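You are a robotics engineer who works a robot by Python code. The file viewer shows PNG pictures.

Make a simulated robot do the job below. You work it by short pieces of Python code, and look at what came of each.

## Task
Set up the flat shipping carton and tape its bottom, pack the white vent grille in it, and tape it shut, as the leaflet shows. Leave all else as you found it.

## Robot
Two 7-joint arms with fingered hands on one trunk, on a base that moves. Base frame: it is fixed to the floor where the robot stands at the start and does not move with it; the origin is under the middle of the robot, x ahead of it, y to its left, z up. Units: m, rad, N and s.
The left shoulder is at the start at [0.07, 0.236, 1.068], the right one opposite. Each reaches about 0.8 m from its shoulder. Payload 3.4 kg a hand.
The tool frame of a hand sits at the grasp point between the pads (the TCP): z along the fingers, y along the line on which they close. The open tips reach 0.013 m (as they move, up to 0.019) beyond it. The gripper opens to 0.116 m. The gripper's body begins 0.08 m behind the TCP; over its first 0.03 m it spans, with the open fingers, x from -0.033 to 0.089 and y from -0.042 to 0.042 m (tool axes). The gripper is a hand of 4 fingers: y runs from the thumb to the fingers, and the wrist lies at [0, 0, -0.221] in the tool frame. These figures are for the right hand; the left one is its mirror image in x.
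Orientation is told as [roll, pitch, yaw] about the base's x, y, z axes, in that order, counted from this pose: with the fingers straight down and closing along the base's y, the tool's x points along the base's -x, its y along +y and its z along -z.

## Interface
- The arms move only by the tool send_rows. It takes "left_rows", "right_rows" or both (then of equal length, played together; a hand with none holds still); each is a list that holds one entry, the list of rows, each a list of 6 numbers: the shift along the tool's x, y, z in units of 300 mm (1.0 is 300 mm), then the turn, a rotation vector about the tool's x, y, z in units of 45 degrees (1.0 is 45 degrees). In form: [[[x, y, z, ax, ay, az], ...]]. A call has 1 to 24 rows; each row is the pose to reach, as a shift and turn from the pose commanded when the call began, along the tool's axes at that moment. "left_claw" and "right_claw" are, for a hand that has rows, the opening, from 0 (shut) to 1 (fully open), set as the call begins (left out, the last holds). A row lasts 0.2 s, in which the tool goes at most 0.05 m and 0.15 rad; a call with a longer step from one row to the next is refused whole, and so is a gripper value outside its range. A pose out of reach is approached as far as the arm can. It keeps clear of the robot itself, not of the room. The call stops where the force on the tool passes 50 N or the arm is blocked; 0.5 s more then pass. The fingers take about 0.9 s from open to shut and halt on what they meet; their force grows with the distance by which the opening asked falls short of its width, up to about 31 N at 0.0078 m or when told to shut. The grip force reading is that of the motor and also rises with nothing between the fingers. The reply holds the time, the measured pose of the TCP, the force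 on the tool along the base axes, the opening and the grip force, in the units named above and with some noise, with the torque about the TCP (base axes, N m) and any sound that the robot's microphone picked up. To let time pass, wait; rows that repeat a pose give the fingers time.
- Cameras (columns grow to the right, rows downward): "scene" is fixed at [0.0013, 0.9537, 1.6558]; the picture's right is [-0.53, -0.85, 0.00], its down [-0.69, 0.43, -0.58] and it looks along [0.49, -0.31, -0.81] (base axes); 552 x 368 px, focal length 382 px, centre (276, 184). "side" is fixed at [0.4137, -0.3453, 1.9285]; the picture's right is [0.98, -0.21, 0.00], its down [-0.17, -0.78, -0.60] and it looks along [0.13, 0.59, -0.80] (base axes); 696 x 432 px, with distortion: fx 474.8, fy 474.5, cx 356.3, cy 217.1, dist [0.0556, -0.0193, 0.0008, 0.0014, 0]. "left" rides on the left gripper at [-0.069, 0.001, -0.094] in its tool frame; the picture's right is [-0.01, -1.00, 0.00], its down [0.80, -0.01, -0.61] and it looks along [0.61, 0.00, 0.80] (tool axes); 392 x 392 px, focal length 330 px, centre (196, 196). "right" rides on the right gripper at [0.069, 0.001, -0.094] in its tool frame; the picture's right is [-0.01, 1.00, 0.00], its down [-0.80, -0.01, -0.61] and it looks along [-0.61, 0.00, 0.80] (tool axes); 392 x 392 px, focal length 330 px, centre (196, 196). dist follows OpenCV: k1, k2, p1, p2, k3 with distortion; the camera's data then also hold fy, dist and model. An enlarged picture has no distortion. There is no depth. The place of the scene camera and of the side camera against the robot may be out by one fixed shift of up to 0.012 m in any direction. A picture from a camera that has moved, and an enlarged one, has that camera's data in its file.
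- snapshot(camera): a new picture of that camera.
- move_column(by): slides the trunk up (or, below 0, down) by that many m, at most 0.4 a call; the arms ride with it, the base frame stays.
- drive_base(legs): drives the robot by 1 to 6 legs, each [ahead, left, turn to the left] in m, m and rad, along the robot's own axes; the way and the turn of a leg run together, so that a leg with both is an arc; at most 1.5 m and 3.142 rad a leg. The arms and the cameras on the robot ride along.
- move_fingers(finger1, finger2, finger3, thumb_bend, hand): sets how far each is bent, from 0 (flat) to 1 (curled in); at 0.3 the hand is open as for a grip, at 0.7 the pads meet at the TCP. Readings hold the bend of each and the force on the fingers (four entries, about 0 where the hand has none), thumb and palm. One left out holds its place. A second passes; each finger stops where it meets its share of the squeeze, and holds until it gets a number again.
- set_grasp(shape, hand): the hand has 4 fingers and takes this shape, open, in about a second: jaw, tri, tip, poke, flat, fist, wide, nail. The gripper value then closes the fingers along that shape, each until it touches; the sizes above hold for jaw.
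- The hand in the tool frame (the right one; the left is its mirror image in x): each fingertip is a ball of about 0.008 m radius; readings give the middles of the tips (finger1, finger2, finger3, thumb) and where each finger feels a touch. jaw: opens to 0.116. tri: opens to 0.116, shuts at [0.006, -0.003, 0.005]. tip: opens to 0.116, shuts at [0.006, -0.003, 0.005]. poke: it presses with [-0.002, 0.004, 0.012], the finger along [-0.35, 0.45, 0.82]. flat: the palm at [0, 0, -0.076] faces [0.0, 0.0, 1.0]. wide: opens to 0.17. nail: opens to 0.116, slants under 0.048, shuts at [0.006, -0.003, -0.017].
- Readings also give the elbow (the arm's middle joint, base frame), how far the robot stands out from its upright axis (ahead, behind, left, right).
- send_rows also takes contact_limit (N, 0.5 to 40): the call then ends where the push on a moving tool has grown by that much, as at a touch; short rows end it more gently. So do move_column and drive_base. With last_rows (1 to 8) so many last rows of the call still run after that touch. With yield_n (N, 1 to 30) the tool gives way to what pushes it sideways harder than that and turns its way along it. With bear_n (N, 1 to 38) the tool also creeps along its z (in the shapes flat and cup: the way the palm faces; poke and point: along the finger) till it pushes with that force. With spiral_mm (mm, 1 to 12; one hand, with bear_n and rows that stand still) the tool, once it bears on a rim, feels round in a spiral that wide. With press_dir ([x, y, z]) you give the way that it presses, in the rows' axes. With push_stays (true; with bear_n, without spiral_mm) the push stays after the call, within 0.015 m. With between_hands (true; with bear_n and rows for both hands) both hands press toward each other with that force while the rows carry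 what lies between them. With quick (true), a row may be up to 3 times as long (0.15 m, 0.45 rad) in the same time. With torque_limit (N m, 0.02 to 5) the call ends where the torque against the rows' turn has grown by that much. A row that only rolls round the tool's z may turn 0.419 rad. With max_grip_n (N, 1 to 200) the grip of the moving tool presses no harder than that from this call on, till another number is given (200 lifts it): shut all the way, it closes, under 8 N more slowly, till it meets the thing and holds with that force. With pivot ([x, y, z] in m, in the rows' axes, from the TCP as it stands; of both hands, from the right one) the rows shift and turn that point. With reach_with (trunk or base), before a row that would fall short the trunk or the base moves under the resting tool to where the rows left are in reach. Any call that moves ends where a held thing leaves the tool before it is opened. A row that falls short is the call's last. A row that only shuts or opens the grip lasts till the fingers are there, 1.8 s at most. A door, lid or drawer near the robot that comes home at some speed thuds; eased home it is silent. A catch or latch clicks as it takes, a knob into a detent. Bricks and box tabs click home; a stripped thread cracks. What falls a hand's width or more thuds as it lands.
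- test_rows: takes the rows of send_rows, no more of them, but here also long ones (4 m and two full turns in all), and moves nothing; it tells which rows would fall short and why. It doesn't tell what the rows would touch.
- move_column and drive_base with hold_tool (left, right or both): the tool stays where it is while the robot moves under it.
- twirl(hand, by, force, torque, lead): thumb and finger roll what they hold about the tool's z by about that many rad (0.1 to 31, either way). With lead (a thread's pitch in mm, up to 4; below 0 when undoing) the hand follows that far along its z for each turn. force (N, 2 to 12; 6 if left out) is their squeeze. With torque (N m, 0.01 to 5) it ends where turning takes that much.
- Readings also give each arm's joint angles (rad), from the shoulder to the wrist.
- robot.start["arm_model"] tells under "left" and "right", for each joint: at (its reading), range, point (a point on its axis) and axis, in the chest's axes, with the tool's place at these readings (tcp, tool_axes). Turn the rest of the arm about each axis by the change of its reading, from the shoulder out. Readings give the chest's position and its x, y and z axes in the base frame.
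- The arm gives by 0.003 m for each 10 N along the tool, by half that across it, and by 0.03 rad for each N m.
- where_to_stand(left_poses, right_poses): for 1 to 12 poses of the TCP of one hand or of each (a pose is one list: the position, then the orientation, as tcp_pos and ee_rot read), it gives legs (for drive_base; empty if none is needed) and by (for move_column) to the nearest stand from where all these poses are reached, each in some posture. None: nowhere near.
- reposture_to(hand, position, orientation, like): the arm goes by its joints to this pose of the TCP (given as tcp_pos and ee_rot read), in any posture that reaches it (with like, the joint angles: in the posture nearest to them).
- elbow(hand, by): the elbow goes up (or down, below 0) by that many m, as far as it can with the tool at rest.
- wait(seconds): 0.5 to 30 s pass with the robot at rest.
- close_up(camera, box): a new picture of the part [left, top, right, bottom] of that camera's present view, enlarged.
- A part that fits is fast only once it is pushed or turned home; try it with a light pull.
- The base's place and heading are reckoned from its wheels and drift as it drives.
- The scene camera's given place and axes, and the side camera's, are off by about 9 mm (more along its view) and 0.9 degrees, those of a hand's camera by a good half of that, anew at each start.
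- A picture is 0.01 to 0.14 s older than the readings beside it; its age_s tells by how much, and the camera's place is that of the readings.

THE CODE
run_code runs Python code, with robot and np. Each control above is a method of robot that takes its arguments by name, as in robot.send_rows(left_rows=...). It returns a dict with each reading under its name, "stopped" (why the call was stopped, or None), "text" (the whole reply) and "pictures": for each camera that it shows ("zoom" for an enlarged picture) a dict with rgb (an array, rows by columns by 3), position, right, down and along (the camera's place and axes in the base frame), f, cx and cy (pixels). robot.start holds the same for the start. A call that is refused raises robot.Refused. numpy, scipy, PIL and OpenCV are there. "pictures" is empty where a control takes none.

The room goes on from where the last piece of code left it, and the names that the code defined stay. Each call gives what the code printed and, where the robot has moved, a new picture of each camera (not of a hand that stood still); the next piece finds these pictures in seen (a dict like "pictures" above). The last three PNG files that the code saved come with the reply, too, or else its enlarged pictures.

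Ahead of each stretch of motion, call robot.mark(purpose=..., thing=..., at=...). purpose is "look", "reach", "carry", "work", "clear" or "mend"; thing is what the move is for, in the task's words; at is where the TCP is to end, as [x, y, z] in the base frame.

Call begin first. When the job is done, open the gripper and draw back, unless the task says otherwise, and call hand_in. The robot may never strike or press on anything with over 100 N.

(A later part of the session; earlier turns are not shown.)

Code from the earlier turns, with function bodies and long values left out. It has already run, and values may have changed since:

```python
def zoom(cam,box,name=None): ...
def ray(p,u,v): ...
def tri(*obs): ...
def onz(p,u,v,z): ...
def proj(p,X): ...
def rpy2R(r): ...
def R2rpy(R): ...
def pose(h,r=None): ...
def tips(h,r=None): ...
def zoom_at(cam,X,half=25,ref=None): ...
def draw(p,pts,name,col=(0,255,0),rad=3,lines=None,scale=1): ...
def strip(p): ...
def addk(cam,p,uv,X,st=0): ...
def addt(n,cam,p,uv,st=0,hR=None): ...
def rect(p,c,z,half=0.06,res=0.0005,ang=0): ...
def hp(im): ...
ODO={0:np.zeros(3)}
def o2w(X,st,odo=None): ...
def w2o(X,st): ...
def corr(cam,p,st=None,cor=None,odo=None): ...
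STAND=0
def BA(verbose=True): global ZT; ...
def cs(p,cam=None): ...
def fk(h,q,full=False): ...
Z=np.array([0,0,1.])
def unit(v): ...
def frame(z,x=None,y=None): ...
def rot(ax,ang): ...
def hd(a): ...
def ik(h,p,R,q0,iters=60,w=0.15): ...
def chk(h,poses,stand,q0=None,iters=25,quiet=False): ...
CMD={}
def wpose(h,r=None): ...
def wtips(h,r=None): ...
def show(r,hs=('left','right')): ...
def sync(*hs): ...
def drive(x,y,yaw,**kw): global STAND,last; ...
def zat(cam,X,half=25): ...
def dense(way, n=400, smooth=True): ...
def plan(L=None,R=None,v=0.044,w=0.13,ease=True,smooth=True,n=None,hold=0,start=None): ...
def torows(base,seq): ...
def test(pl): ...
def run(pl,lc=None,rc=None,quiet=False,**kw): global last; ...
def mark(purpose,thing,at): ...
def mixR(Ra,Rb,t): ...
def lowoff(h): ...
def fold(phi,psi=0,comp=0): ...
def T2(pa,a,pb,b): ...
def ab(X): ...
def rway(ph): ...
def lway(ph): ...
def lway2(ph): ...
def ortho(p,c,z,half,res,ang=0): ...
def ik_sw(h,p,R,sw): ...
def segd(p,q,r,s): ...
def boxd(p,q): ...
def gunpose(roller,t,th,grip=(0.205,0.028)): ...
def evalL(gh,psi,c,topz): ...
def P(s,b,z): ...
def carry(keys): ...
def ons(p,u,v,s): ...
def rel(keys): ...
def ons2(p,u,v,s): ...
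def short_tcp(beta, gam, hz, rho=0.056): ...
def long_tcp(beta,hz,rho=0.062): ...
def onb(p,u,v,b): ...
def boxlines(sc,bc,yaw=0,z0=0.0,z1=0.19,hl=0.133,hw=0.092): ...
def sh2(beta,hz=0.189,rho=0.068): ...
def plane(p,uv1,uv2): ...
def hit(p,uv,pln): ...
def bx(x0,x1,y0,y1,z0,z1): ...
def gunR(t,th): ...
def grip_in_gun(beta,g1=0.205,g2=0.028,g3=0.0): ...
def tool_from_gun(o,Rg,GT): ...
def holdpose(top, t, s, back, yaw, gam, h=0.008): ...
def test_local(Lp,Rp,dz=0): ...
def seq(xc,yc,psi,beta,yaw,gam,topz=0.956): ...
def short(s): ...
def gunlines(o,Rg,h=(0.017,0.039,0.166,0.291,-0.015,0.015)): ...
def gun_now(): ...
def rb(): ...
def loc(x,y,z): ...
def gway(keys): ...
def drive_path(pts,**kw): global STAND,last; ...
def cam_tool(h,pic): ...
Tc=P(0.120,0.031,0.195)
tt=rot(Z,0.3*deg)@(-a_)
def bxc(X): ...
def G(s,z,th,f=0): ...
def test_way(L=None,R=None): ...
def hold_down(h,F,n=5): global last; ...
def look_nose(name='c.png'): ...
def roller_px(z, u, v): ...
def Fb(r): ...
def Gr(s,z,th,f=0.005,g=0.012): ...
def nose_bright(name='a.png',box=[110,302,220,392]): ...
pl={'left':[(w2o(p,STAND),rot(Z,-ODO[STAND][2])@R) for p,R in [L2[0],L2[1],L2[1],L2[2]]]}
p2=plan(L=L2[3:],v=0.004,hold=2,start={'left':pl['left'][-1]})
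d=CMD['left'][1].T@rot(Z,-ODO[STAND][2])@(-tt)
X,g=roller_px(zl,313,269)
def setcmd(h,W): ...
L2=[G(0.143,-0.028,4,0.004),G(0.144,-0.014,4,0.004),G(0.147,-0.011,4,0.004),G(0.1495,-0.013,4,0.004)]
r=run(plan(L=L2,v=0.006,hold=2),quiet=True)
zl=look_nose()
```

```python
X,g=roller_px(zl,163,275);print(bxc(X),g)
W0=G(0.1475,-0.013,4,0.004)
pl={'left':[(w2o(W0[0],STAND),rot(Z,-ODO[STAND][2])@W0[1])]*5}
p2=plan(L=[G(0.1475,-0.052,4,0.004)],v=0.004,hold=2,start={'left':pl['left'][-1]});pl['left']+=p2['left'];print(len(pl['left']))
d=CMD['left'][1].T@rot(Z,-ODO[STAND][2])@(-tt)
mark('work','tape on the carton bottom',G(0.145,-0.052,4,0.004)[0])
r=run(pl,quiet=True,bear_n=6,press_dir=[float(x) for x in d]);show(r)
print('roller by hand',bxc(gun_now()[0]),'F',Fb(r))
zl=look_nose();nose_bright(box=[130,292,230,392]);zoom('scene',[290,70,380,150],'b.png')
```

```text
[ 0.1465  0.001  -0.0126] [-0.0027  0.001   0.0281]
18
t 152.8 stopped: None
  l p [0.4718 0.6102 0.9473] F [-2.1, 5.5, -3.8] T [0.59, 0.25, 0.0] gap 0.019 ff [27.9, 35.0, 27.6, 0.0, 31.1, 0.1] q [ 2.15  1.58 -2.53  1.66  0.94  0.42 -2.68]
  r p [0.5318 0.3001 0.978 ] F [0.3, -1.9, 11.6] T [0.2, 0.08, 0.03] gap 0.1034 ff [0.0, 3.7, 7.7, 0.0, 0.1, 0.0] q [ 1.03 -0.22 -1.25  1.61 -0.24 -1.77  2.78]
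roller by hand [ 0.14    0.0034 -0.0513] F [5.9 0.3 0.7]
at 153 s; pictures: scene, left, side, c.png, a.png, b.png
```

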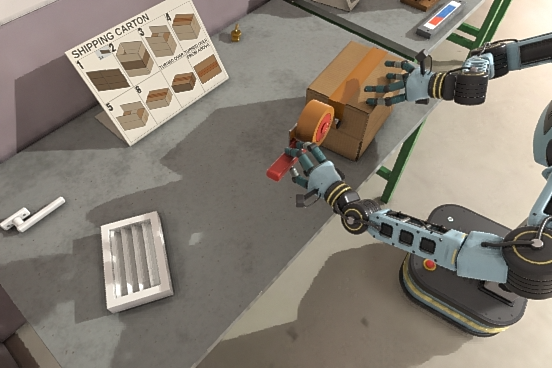

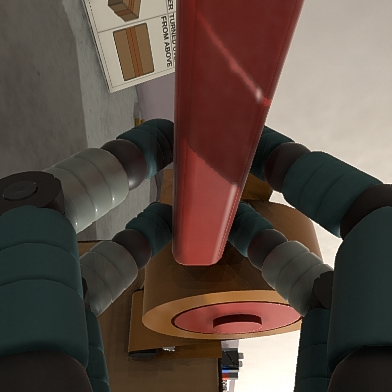

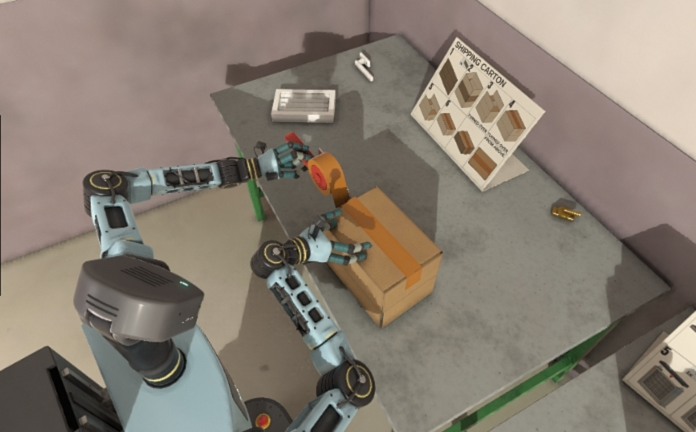

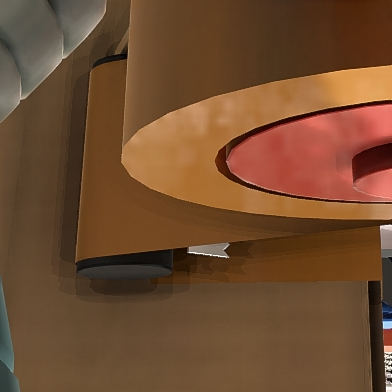

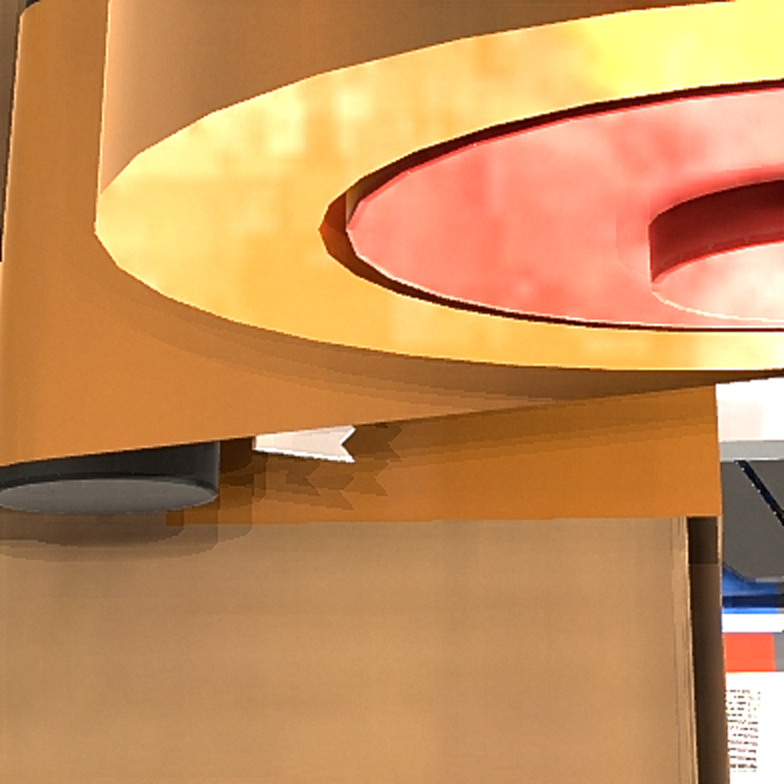

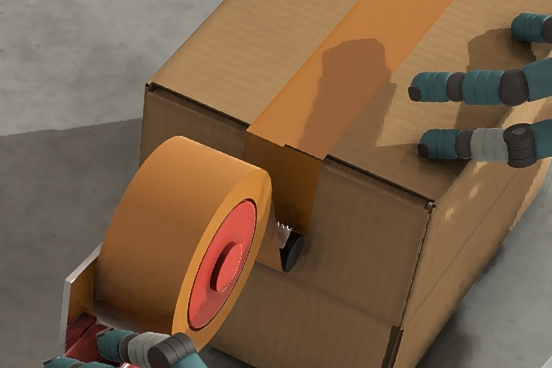

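```python
X,g=roller_px(zl,125,270);print(bxc(X),g)
L2=[G(0.146,-0.054,10,0.004),G(0.145,-0.059,28,0.004),G(0.141,-0.062,45,0.004),G(0.137,-0.064,60,0.004)]
pl=plan(L=L2,v=0.02,w=0.1,hold=2);t=test(pl)
if t['text'].startswith('every'):
    mark('work','cut the tape',L2[-1][0])
    r=run(pl,quiet=True);show(r)
    print('roller by hand',bxc(gun_now()[0]),'F',Fb(r))
    zl=look_nose();nose_bright(box=[130,292,230,392]);zoom('scene',[290,70,380,150],'b.png')
```

```text
[ 0.142   0.0027 -0.0638] [-0.0126  0.001   0.0273]
rows 14 | every row is in reach
left fingertips at the last pose, as now bent (base frame): [[0.525, 0.516, 1.088], [0.521, 0.495, 1.056], [0.532, 0.471, 1.072], [0.535, 0.491, 1.102]]
t 158.5 stopped: None
  l p [0.521  0.4968 1.086 ] F [-2.5, 8.4, 6.6] T [0.48, 0.32, -0.1] gap 0.0194 ff [28.0, 36.1, 27.5, 0.0, 31.0, 0.0] q [ 1.2   1.48 -0.95  2.11 -2.24  0.67 -0.24]
  r p [0.5303 0.2983 0.9789] F [1.0, -1.3, 14.8] T [-0.02, 0.01, -0.04] gap 0.1042 ff [0.1, 7.2, 7.2, 0.1, 0.0, 0.1] q [ 1.03 -0.23 -1.24  1.61 -0.24 -1.77  2.77]
roller by hand [ 0.1392  0.0042 -0.0579] F [ 8.7  1.1 11.1]
at 158 s; pictures: scene, left, side, c.png, a.png, b.png
```

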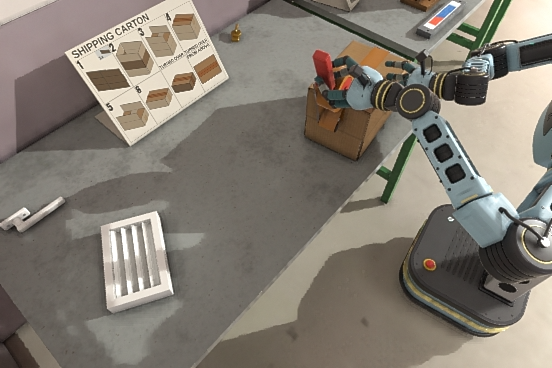

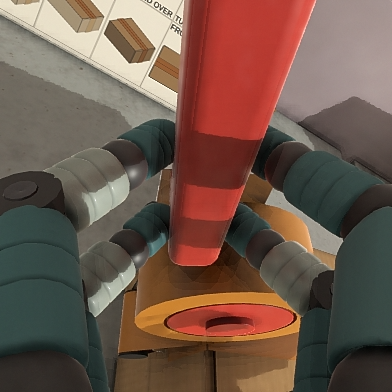

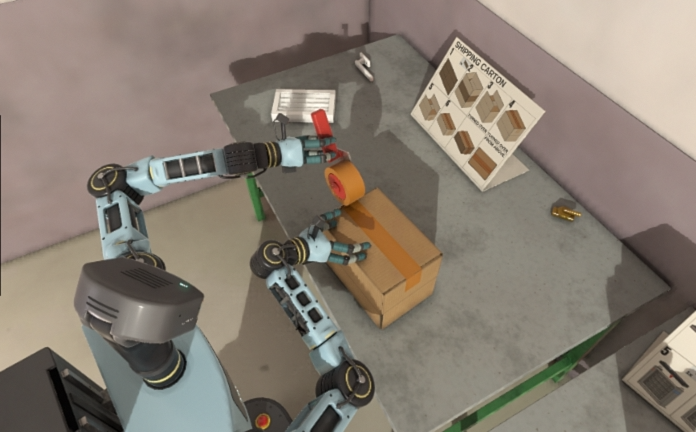

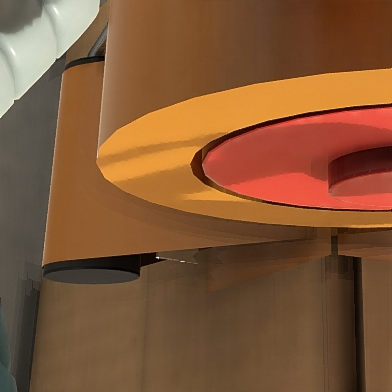

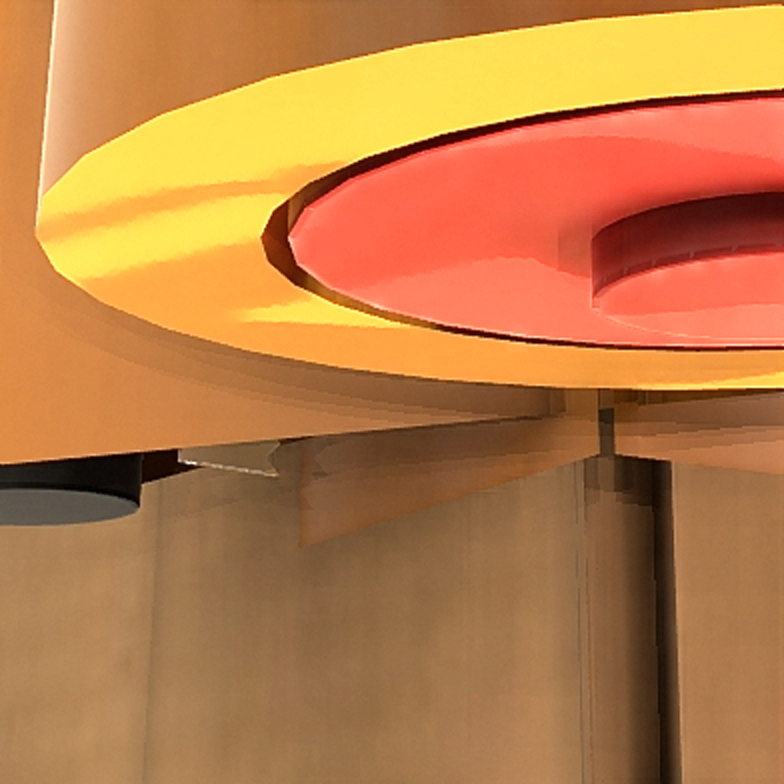

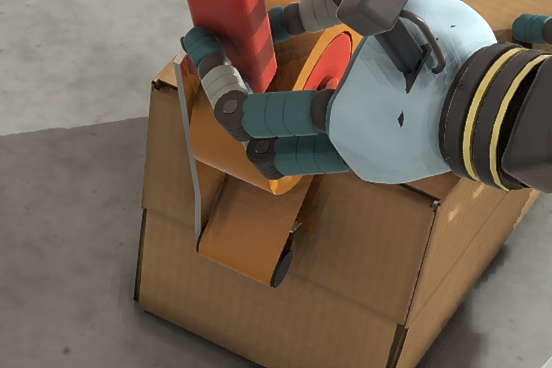

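```python
X,g=roller_px(zl,92,272);print(bxc(X),g)
L2=[G(0.150,-0.055,56,0.004),G(0.185,-0.035,52,0.004)]
mark('clear','tape gun',L2[-1][0])
r=run(plan(L=L2,v=0.015,hold=1),quiet=True);show(r)
print('roller by hand',bxc(gun_now()[0]),'F',Fb(r))
zl=look_nose();zoom('left',[110,262,240,392],'a.png');zoom('scene',[290,70,380,150],'b.png')
```

```text
[ 0.156   0.0049 -0.0665] [-0.0189  0.001   0.0259]
t 161.2 stopped: None
  l p [0.496  0.5625 1.0955] F [-0.4, 0.6, -4.4] T [0.23, 0.16, 0.03] gap 0.0194 ff [28.9, 32.3, 29.0, 0.0, 29.9, 0.0] q [ 1.18  1.6  -0.94  1.94 -1.79  0.48 -0.56]
  r p [0.5317 0.2986 0.9799] F [0.5, -0.7, 12.5] T [0.11, 0.02, 0.02] gap 0.1032 ff [0.1, 5.6, 7.3, 0.0, 0.0, 0.0] q [ 1.04 -0.23 -1.24  1.61 -0.24 -1.78  2.77]
roller by hand [ 0.1828  0.0066 -0.0353] F [ 0.7 -0.1  0.1]
at 161 s; pictures: scene, left, side, c.png, a.png, b.png
```

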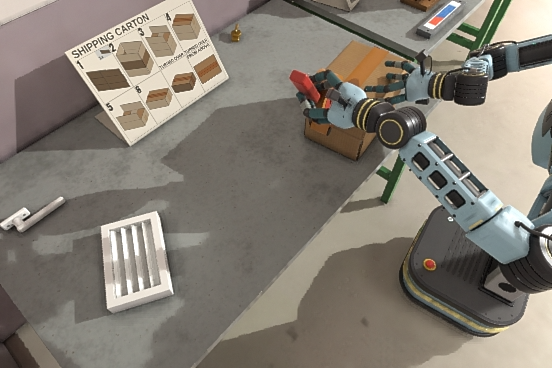

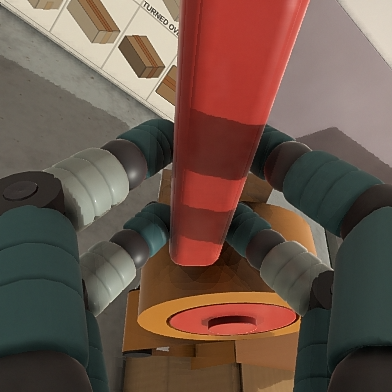

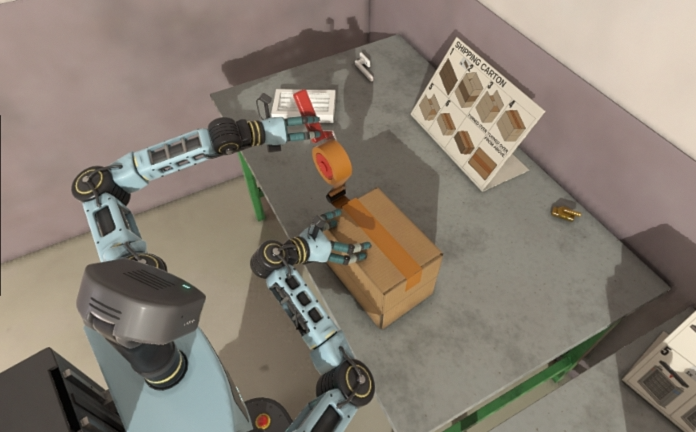

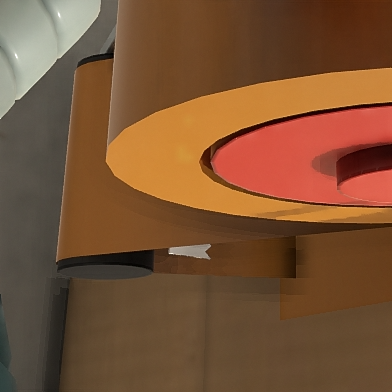

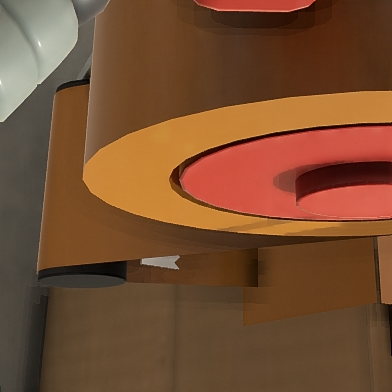

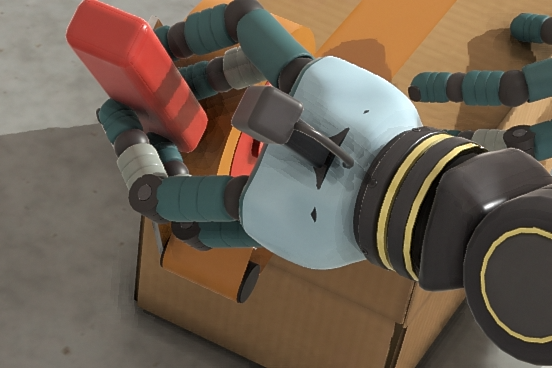

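```python
X,g=roller_px(zl,105,268);print(bxc(X),g)
q=corr('left',zl)
def ont(p,u,v,s):
    o,d=ray(p,u,v);return bxc(o+d*(s-(o-Tc)@tt)/(d@tt))
print('tape end corner',ont(q,281,320,0.131),'span end',ont(q,297,278,0.131),'tape top',ont(q,390,303,0.131))
zoom('side',[315,170,375,220],'b.png');nose_bright(box=[140,312,220,392])
```

```text
[ 0.195   0.0057 -0.0437] [-0.0147  0.001   0.0275]
tape end corner [ 0.131  -0.0268 -0.0529] span end [ 0.131  -0.0168 -0.0457] tape top [ 0.131  -0.0272 -0.0079]
at 161 s; pictures: b.png, a.png
```

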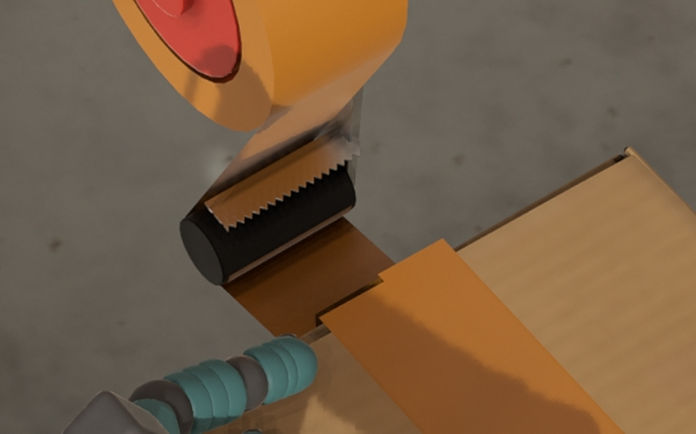

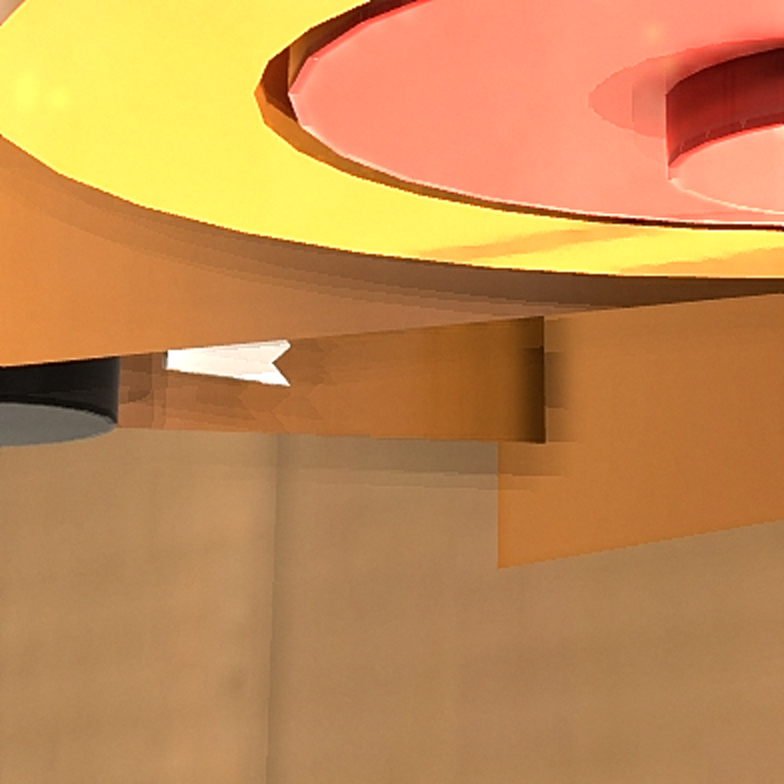

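```python
L2=[G(0.165,-0.055,40,0.002),G(0.143,-0.068,34,0.001),G(0.137,-0.072,36,0.001),G(0.136,-0.072,42,0.001)]
pl=plan(L=L2,v=0.012,w=0.06,hold=2);t=test(pl)
if t['text'].startswith('every'):
    mark('work','cut the tape',L2[-1][0])
    r=run(pl,quiet=True);show(r)
    print('roller by hand',bxc(gun_now()[0]),'F',Fb(r))
    zl=look_nose();nose_bright(box=[120,292,220,392]);zoom('scene',[290,70,380,150],'b.png')
```

```text
rows 13 | every row is in reach
left fingertips at the last pose, as now bent (base frame): [[0.5, 0.565, 1.039], [0.499, 0.537, 1.014], [0.508, 0.518, 1.037], [0.508, 0.546, 1.062]]
t 163.9 stopped: None
  l p [0.4998 0.5415 1.039 ] F [-0.7, 0.0, -3.9] T [0.27, 0.2, 0.01] gap 0.0199 ff [28.3, 33.5, 27.9, 0.0, 30.9, 0.0] q [ 1.11  1.64 -1.09  2.02 -2.09  0.26 -0.13]
  r p [0.5316 0.2988 0.98  ] F [0.6, 1.1, 13.9] T [0.09, -0.03, -0.08] gap 0.1037 ff [0.0, 6.0, 6.8, 0.1, 0.1, 0.0] q [ 1.04 -0.23 -1.24  1.61 -0.24 -1.78  2.77]
roller by hand [ 0.1324  0.0004 -0.0707] F [ 0.3 -0.6  0.6]
at 164 s; pictures: scene, left, side, c.png, a.png, b.png
```

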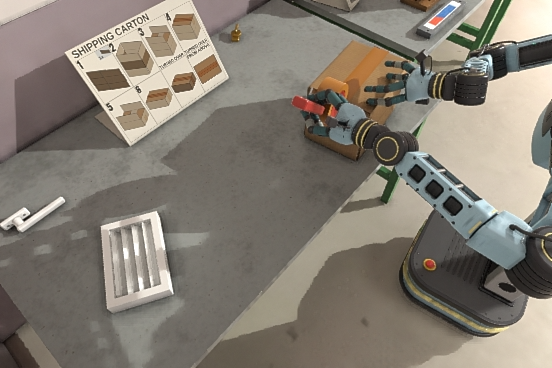

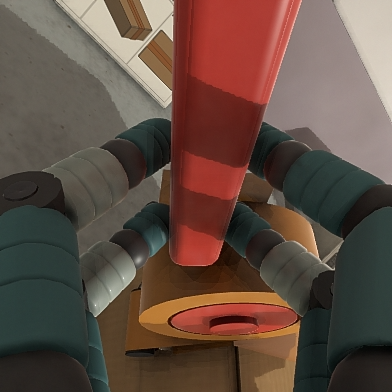

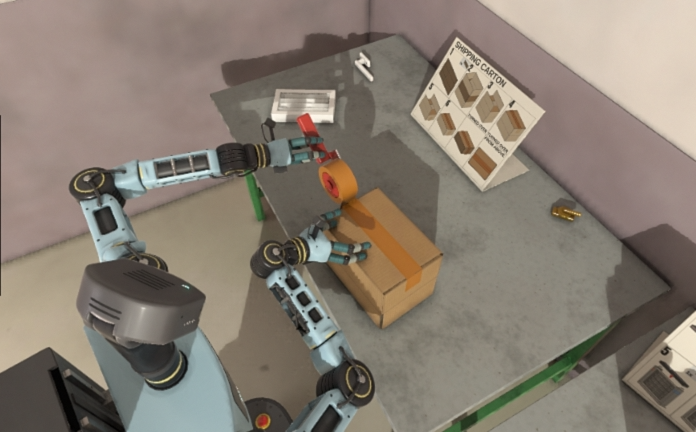

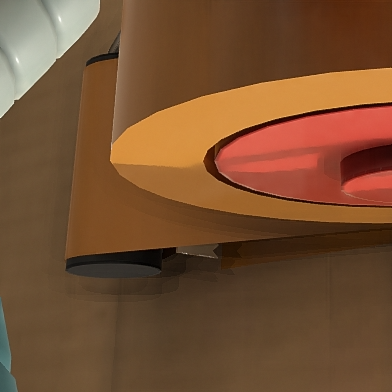

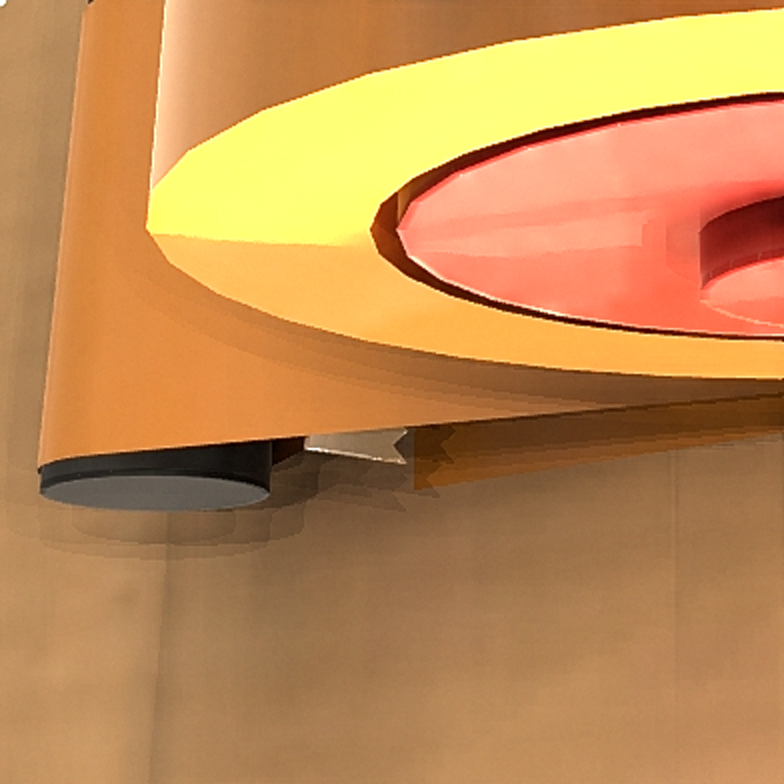

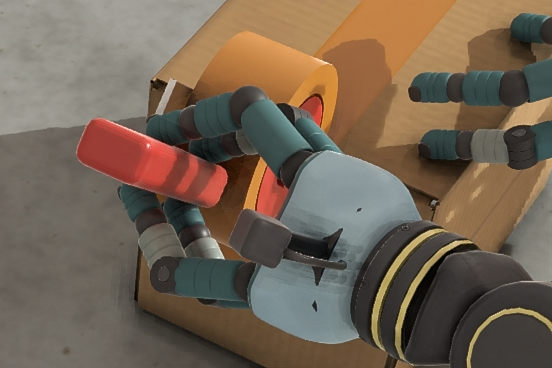

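```python
X,g=roller_px(zl,114,268);print(bxc(X),g)
L2=[G(0.138,-0.087,42,0.001)]
mark('work','cut the tape',L2[-1][0])
r=run(plan(L=L2,v=0.005,hold=2),quiet=True);show(r)
print('roller by hand',bxc(gun_now()[0]),'F',Fb(r))
print(r['text'][-300:])
zl=look_nose();nose_bright(box=[120,292,220,392])
```

```text
[ 0.144   0.0019 -0.0823] [-0.0163  0.001   0.025 ]
t 165.4 stopped: None
  l p [0.4991 0.5457 1.0242] F [0.2, 0.4, -4.7] T [0.28, 0.14, 0.01] gap 0.0199 ff [28.2, 33.6, 28.0, 0.1, 31.0, 0.0] q [ 1.1   1.64 -1.12  2.01 -2.17  0.22 -0.06]
  r p [0.5315 0.2986 0.98  ] F [0.3, 1.7, 12.4] T [0.1, -0.02, -0.06] gap 0.1041 ff [0.0, 6.1, 7.0, 0.0, 0.1, 0.0] q [ 1.04 -0.23 -1.24  1.61 -0.24 -1.77  2.76]
roller by hand [ 0.1364  0.0013 -0.0854] F [ 0.3  0.3 -0.2]
trunk travel left (down, up): [-0.579, 0.361]
robot x, y, heading: [0.1218, -0.042, 0.429]
stands out: [0.609, 0.263, 0.574, 0.297]
chest position: [0.1212, -0.0388, 1.0727]
chest axes: [[0.9102, 0.4141, -0.0013], [-0.4141, 0.9102, -0.002], [0.0003, 0.0024, 1.0]]
stops so far: 1, the hardest at 59 N
at 165 s; pictures: scene, left, side, c.png, a.png
```

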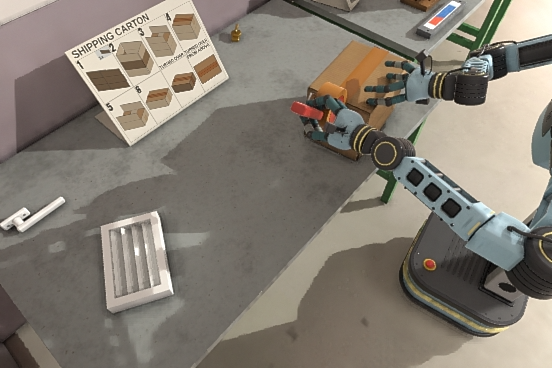

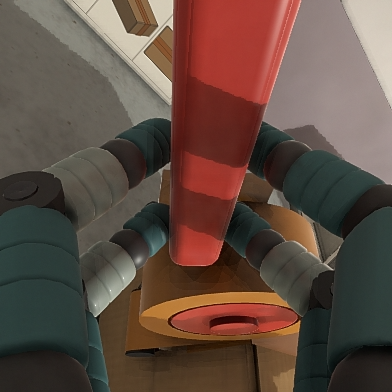

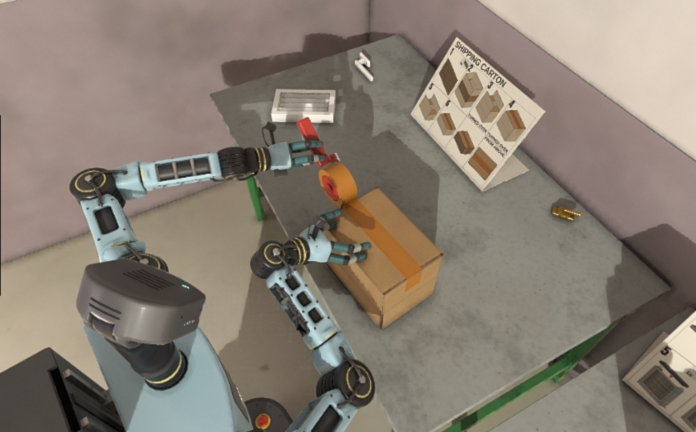

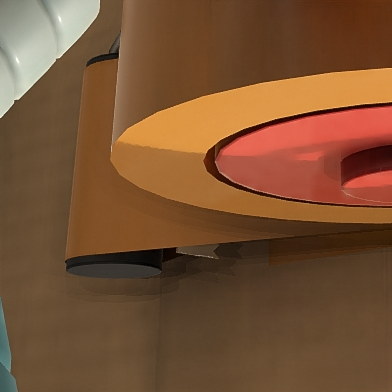

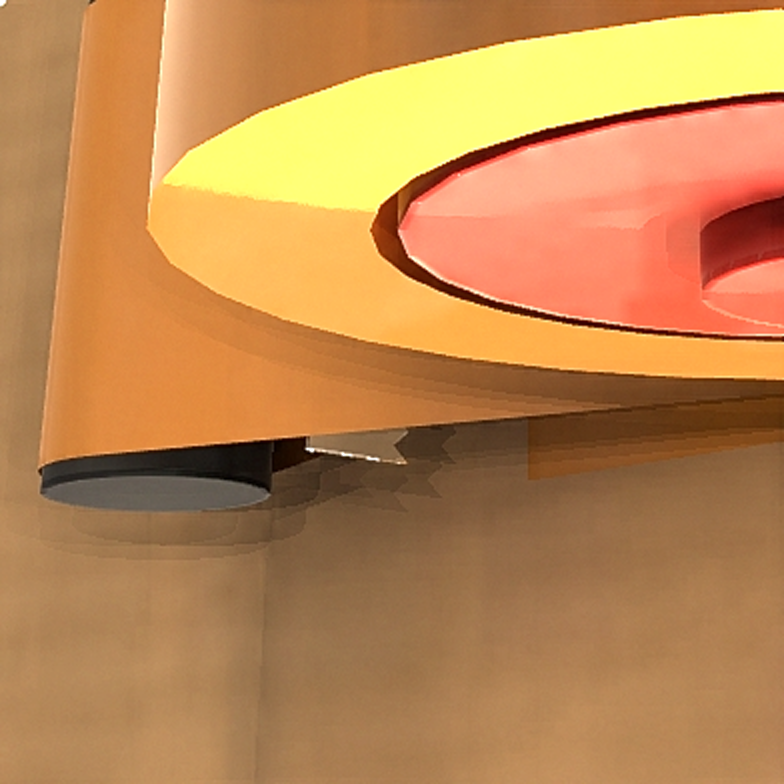

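```python
L2=[G(0.160,-0.085,41,0.001),G(0.20,-0.055,38,0.001)]
mark('clear','tape gun',L2[-1][0])
r=run(plan(L=L2,v=0.018,hold=1),quiet=True);show(r)
print('roller by hand',bxc(gun_now()[0]),'F',Fb(r))
zl=look_nose();zoom('left',[110,242,260,392],'a.png');zoom('side',[305,160,385,225],'b.png')
```

```text
t 167.4 stopped: None
  l p [0.4688 0.6107 1.0461] F [0.3, -0.4, -4.0] T [0.27, 0.11, 0.0] gap 0.0199 ff [27.9, 33.8, 27.6, 0.0, 31.0, 0.0] q [ 1.17  1.68 -1.15  1.8  -0.92  0.24 -1.25]
  r p [0.5315 0.2988 0.98  ] F [-0.1, -1.3, 12.1] T [0.09, 0.04, 0.05] gap 0.1042 ff [0.0, 5.2, 7.0, 0.0, 0.0, 0.1] q [ 1.04 -0.23 -1.24  1.61 -0.24 -1.77  2.76]
roller by hand [ 0.1982  0.0008 -0.0544] F [-0.5  0.1  0.5]
at 167 s; pictures: scene, left, side, c.png, a.png, b.png
```

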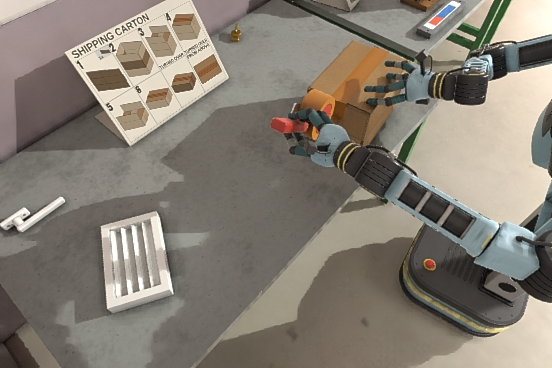

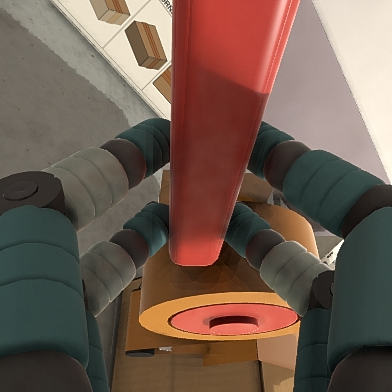

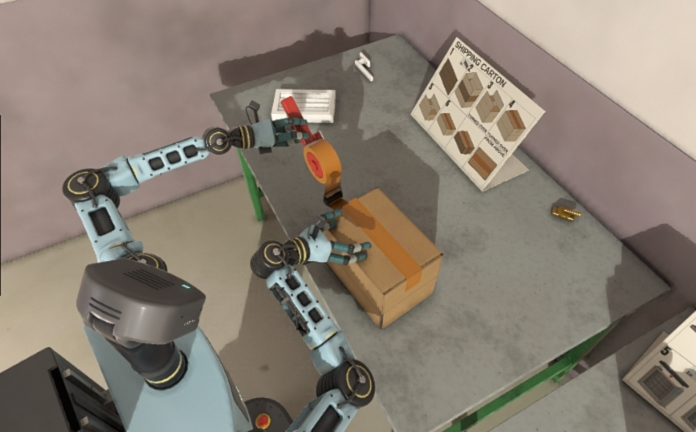

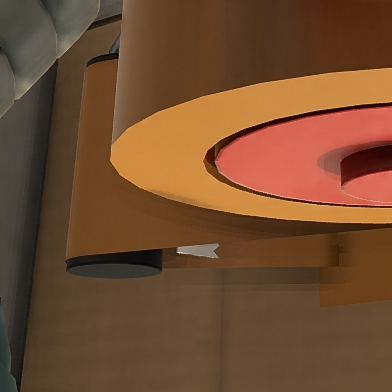

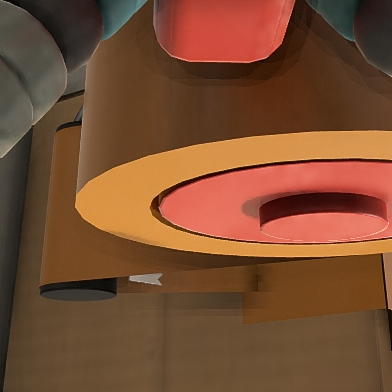

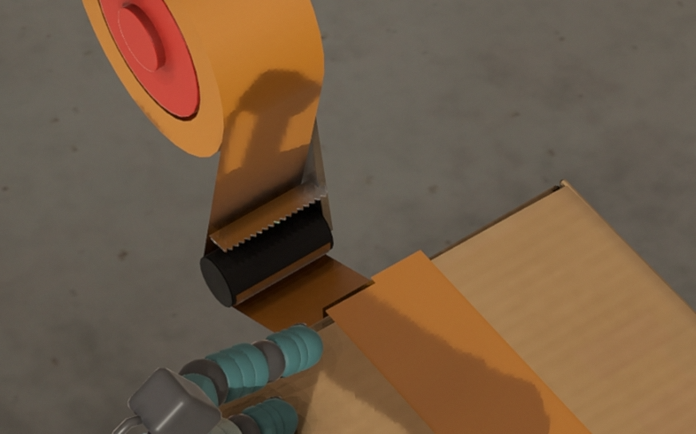

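```python
X,g=roller_px(zl,114,268);print(bxc(X),g)
L2=[G(0.160,-0.046,38,-0.002),G(0.136,-0.042,38,-0.003),G(0.128,-0.041,40,-0.003),G(0.1255,-0.041,52,-0.003)]
pl=plan(L=L2,v=0.012,w=0.05,hold=3);t=test(pl)
if t['text'].startswith('every'):
    mark('work','cut the tape',L2[-1][0])
    r=run(pl,quiet=True);show(r)
    print('roller by hand',bxc(gun_now()[0]),'F',Fb(r))
    zl=look_nose();nose_bright(box=[110,292,210,392]);zoom('scene',[305,85,365,135],'b.png')
```

```text
[ 0.209   0.0034 -0.0668] [-0.0164  0.001   0.024 ]
rows 16 | every row is in reach
left fingertips at the last pose, as now bent (base frame): [[0.512, 0.528, 1.094], [0.51, 0.503, 1.065], [0.52, 0.482, 1.084], [0.521, 0.505, 1.114]]
t 171.0 stopped: None
  l p [0.5118 0.5051 1.0923] F [-0.6, 2.8, -4.4] T [0.49, 0.3, -0.04] gap 0.0199 ff [26.1, 35.6, 26.6, 0.0, 31.7, 0.0] q [ 1.09  1.54 -0.84  2.1  -2.11  0.59 -0.22]
  r p [0.5318 0.2989 0.98  ] F [1.7, 0.6, 10.2] T [0.08, 0.0, -0.2] gap 0.1042 ff [0.1, 5.0, 5.7, 0.1, 0.0, 0.0] q [ 1.04 -0.23 -1.24  1.61 -0.24 -1.78  2.76]
roller by hand [ 0.1245 -0.0032 -0.0389] F [2.8 0.6 0.1]
at 171 s; pictures: scene, left, side, c.png, a.png, b.png
```

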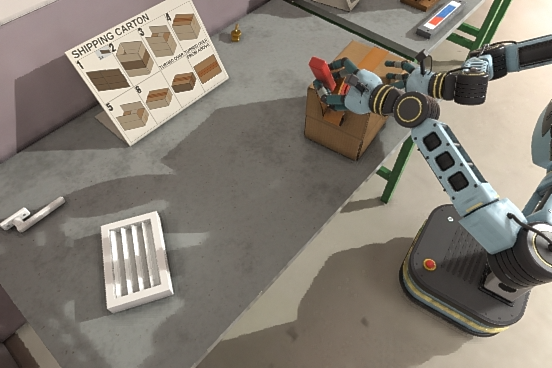

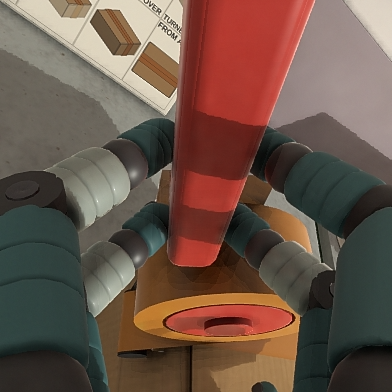

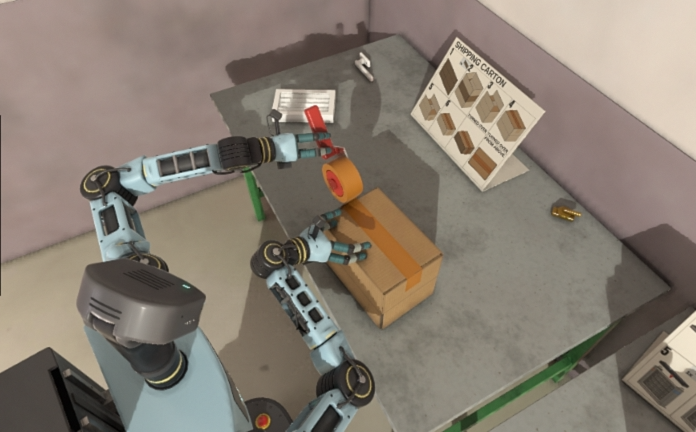

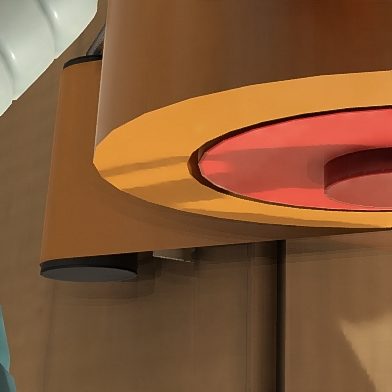

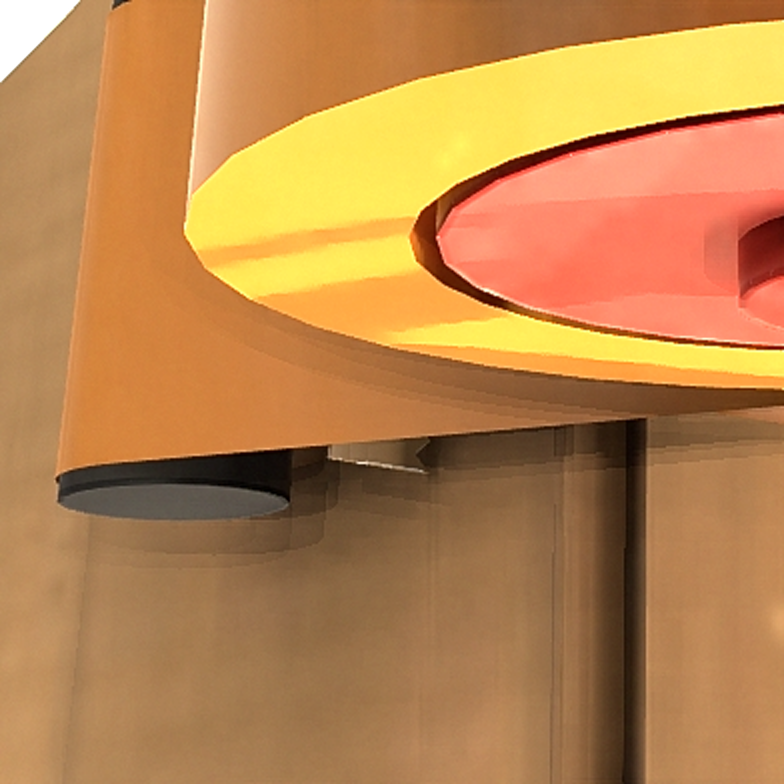

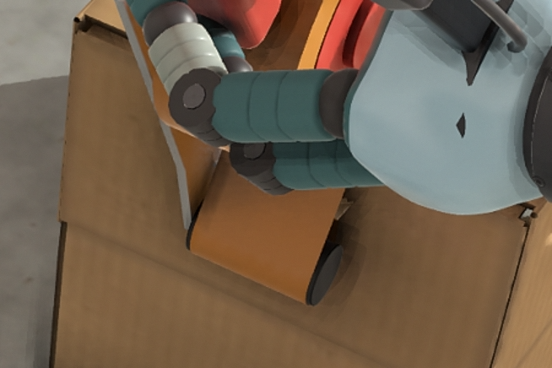

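```python
X,g=roller_px(zl,89,271);print(bxc(X),g)
L2=[G(0.116,-0.033,52,-0.003)]
mark('work','cut the tape',L2[-1][0])
r=run(plan(L=L2,v=0.005,hold=3),quiet=True);show(r)
print('roller by hand',bxc(gun_now()[0]),'F',Fb(r))
zl=look_nose();nose_bright(box=[105,292,205,392]);zoom('scene',[305,85,365,135],'b.png')
```

```text
[ 0.1404 -0.0026 -0.0501] [-0.0194  0.001   0.026 ]
t 172.6 stopped: None
  l p [0.5152 0.4984 1.0995] F [-2.0, 3.6, -6.1] T [0.81, 0.33, -0.05] gap 0.0204 ff [26.1, 37.9, 24.7, 0.1, 33.7, 0.1] q [ 1.11  1.51 -0.82  2.11 -2.13  0.64 -0.22]
  r p [0.5317 0.2997 0.9787] F [0.6, -1.0, 11.2] T [0.1, 0.06, -0.05] gap 0.1042 ff [0.0, 4.0, 6.5, 0.0, 0.0, 0.0] q [ 1.04 -0.23 -1.24  1.61 -0.24 -1.77  2.76]
roller by hand [ 0.1189 -0.0024 -0.0327] F [ 4.1 -0.4 -1.6]
at 173 s; pictures: scene, left, side, c.png, a.png, b.png
```

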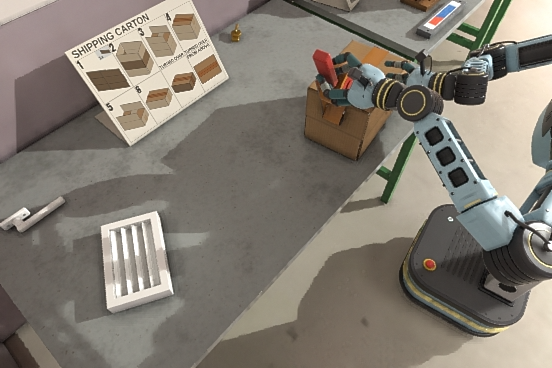

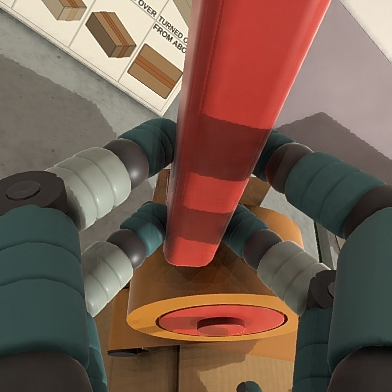

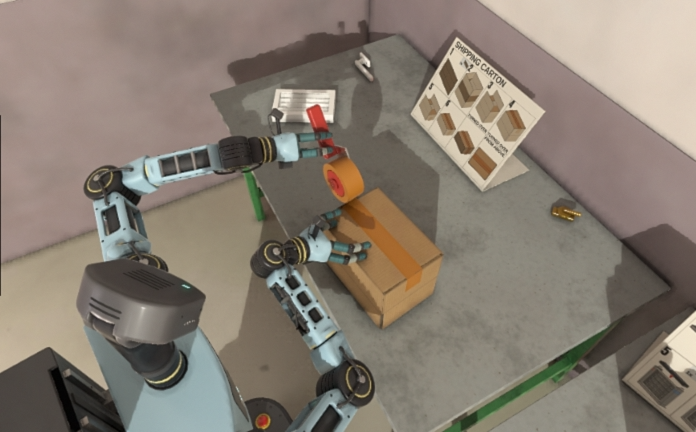

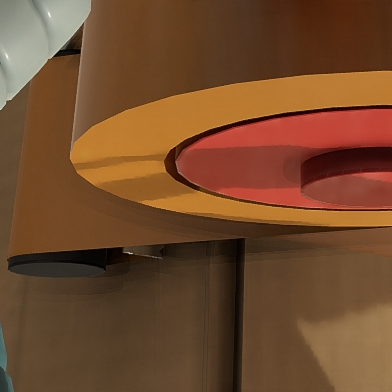

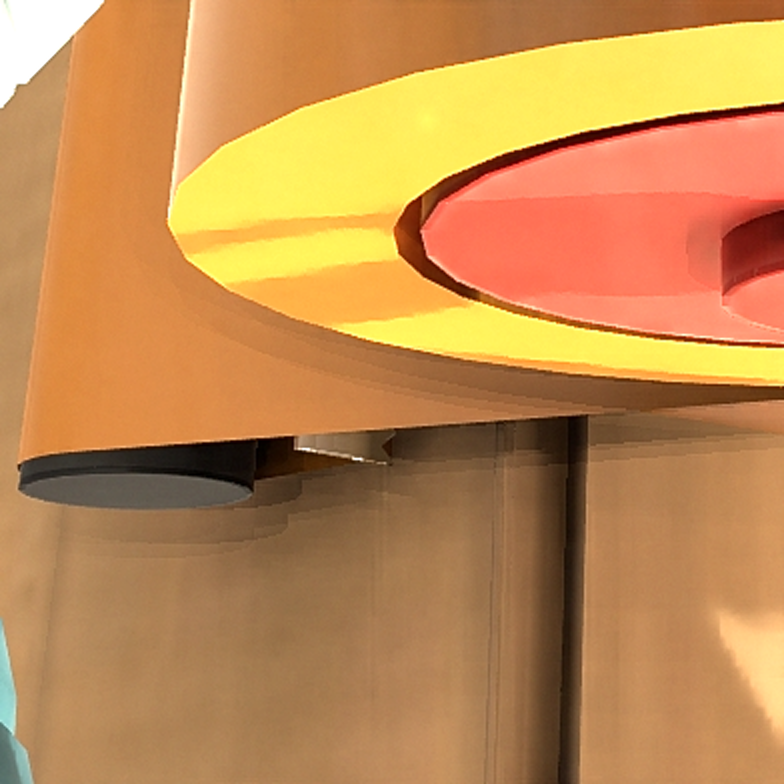

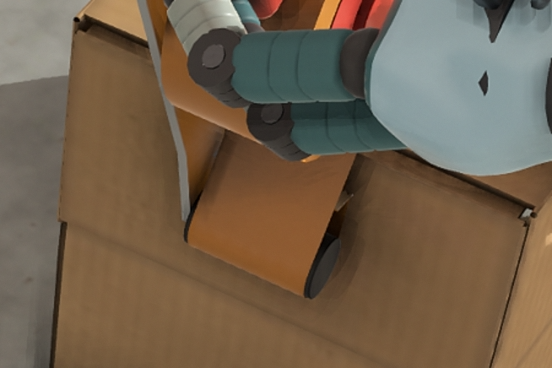

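```python
X,g=roller_px(zl,57,266);print(bxc(X),g)
L2=[G(0.142,-0.042,52,-0.002),G(0.19,-0.025,48,0.0)]
mark('clear','tape gun',L2[-1][0])
r=run(plan(L=L2,v=0.018,hold=1),quiet=True);show(r)
print('roller by hand',bxc(gun_now()[0]),'F',Fb(r))
zl=look_nose();zoom('left',[110,242,260,392],'a.png');zoom('side',[305,160,385,225],'b.png')
```

```text
[ 0.1426 -0.0014 -0.0497] [-0.0292  0.001   0.0257]
t 174.5 stopped: None
  l p [0.4839 0.5757 1.0982] F [-0.8, 0.0, -4.1] T [0.24, 0.13, 0.01] gap 0.0205 ff [27.2, 32.9, 28.8, 0.1, 28.7, 0.0] q [ 1.06  1.65 -0.84  1.91 -1.61  0.42 -0.66]
  r p [0.5315 0.2992 0.9786] F [0.3, -1.0, 13.9] T [0.05, 0.01, -0.05] gap 0.1042 ff [0.0, 5.8, 7.3, 0.0, 0.1, 0.1] q [ 1.04 -0.23 -1.24  1.61 -0.24 -1.77  2.76]
roller by hand [ 0.1878  0.0003 -0.025 ] F [ 0.3 -0.7  0.4]
at 175 s; pictures: scene, left, side, c.png, a.png, b.png
```

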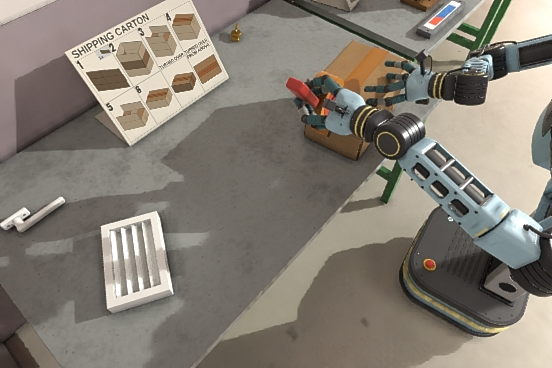

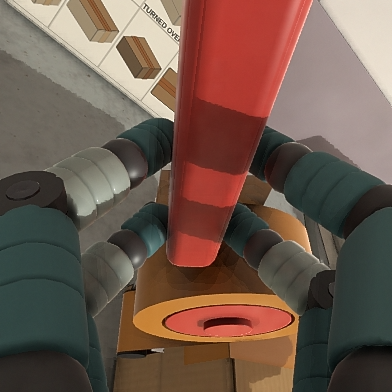

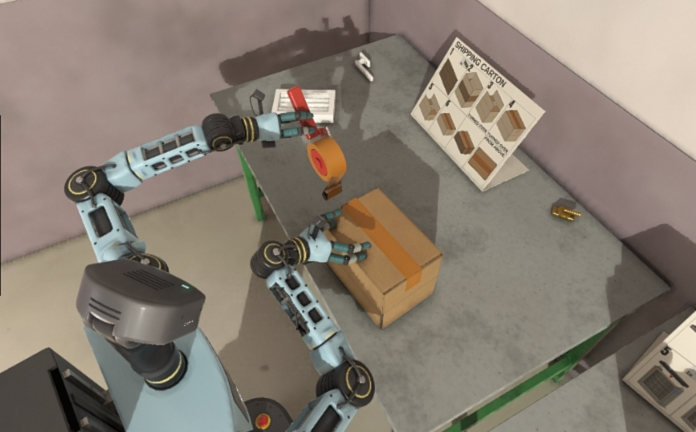

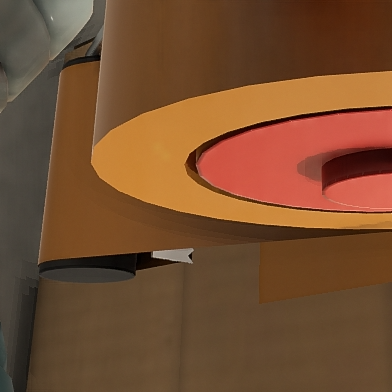

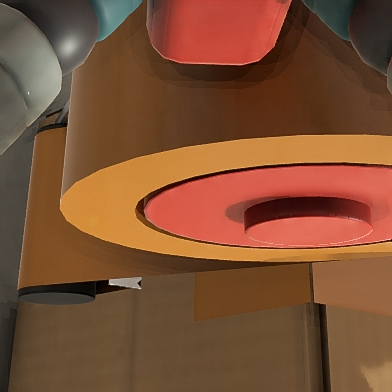

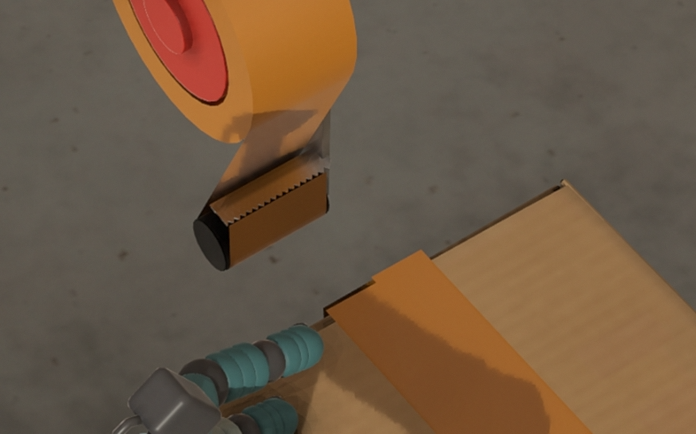

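```python
X,g=roller_px(zl,87,271);print(bxc(X),g)
gz1=zoom('scene',[95,255,185,320],'a.png');gz2=zoom('side',[268,85,340,128],'b.png');gz3=zoom('scene',[95,205,185,270],'c.png')
```

```text
[ 0.2038 -0.0009 -0.0383] [-0.0207  0.001   0.0278]
at 175 s; pictures: a.png, b.png, c.png
```

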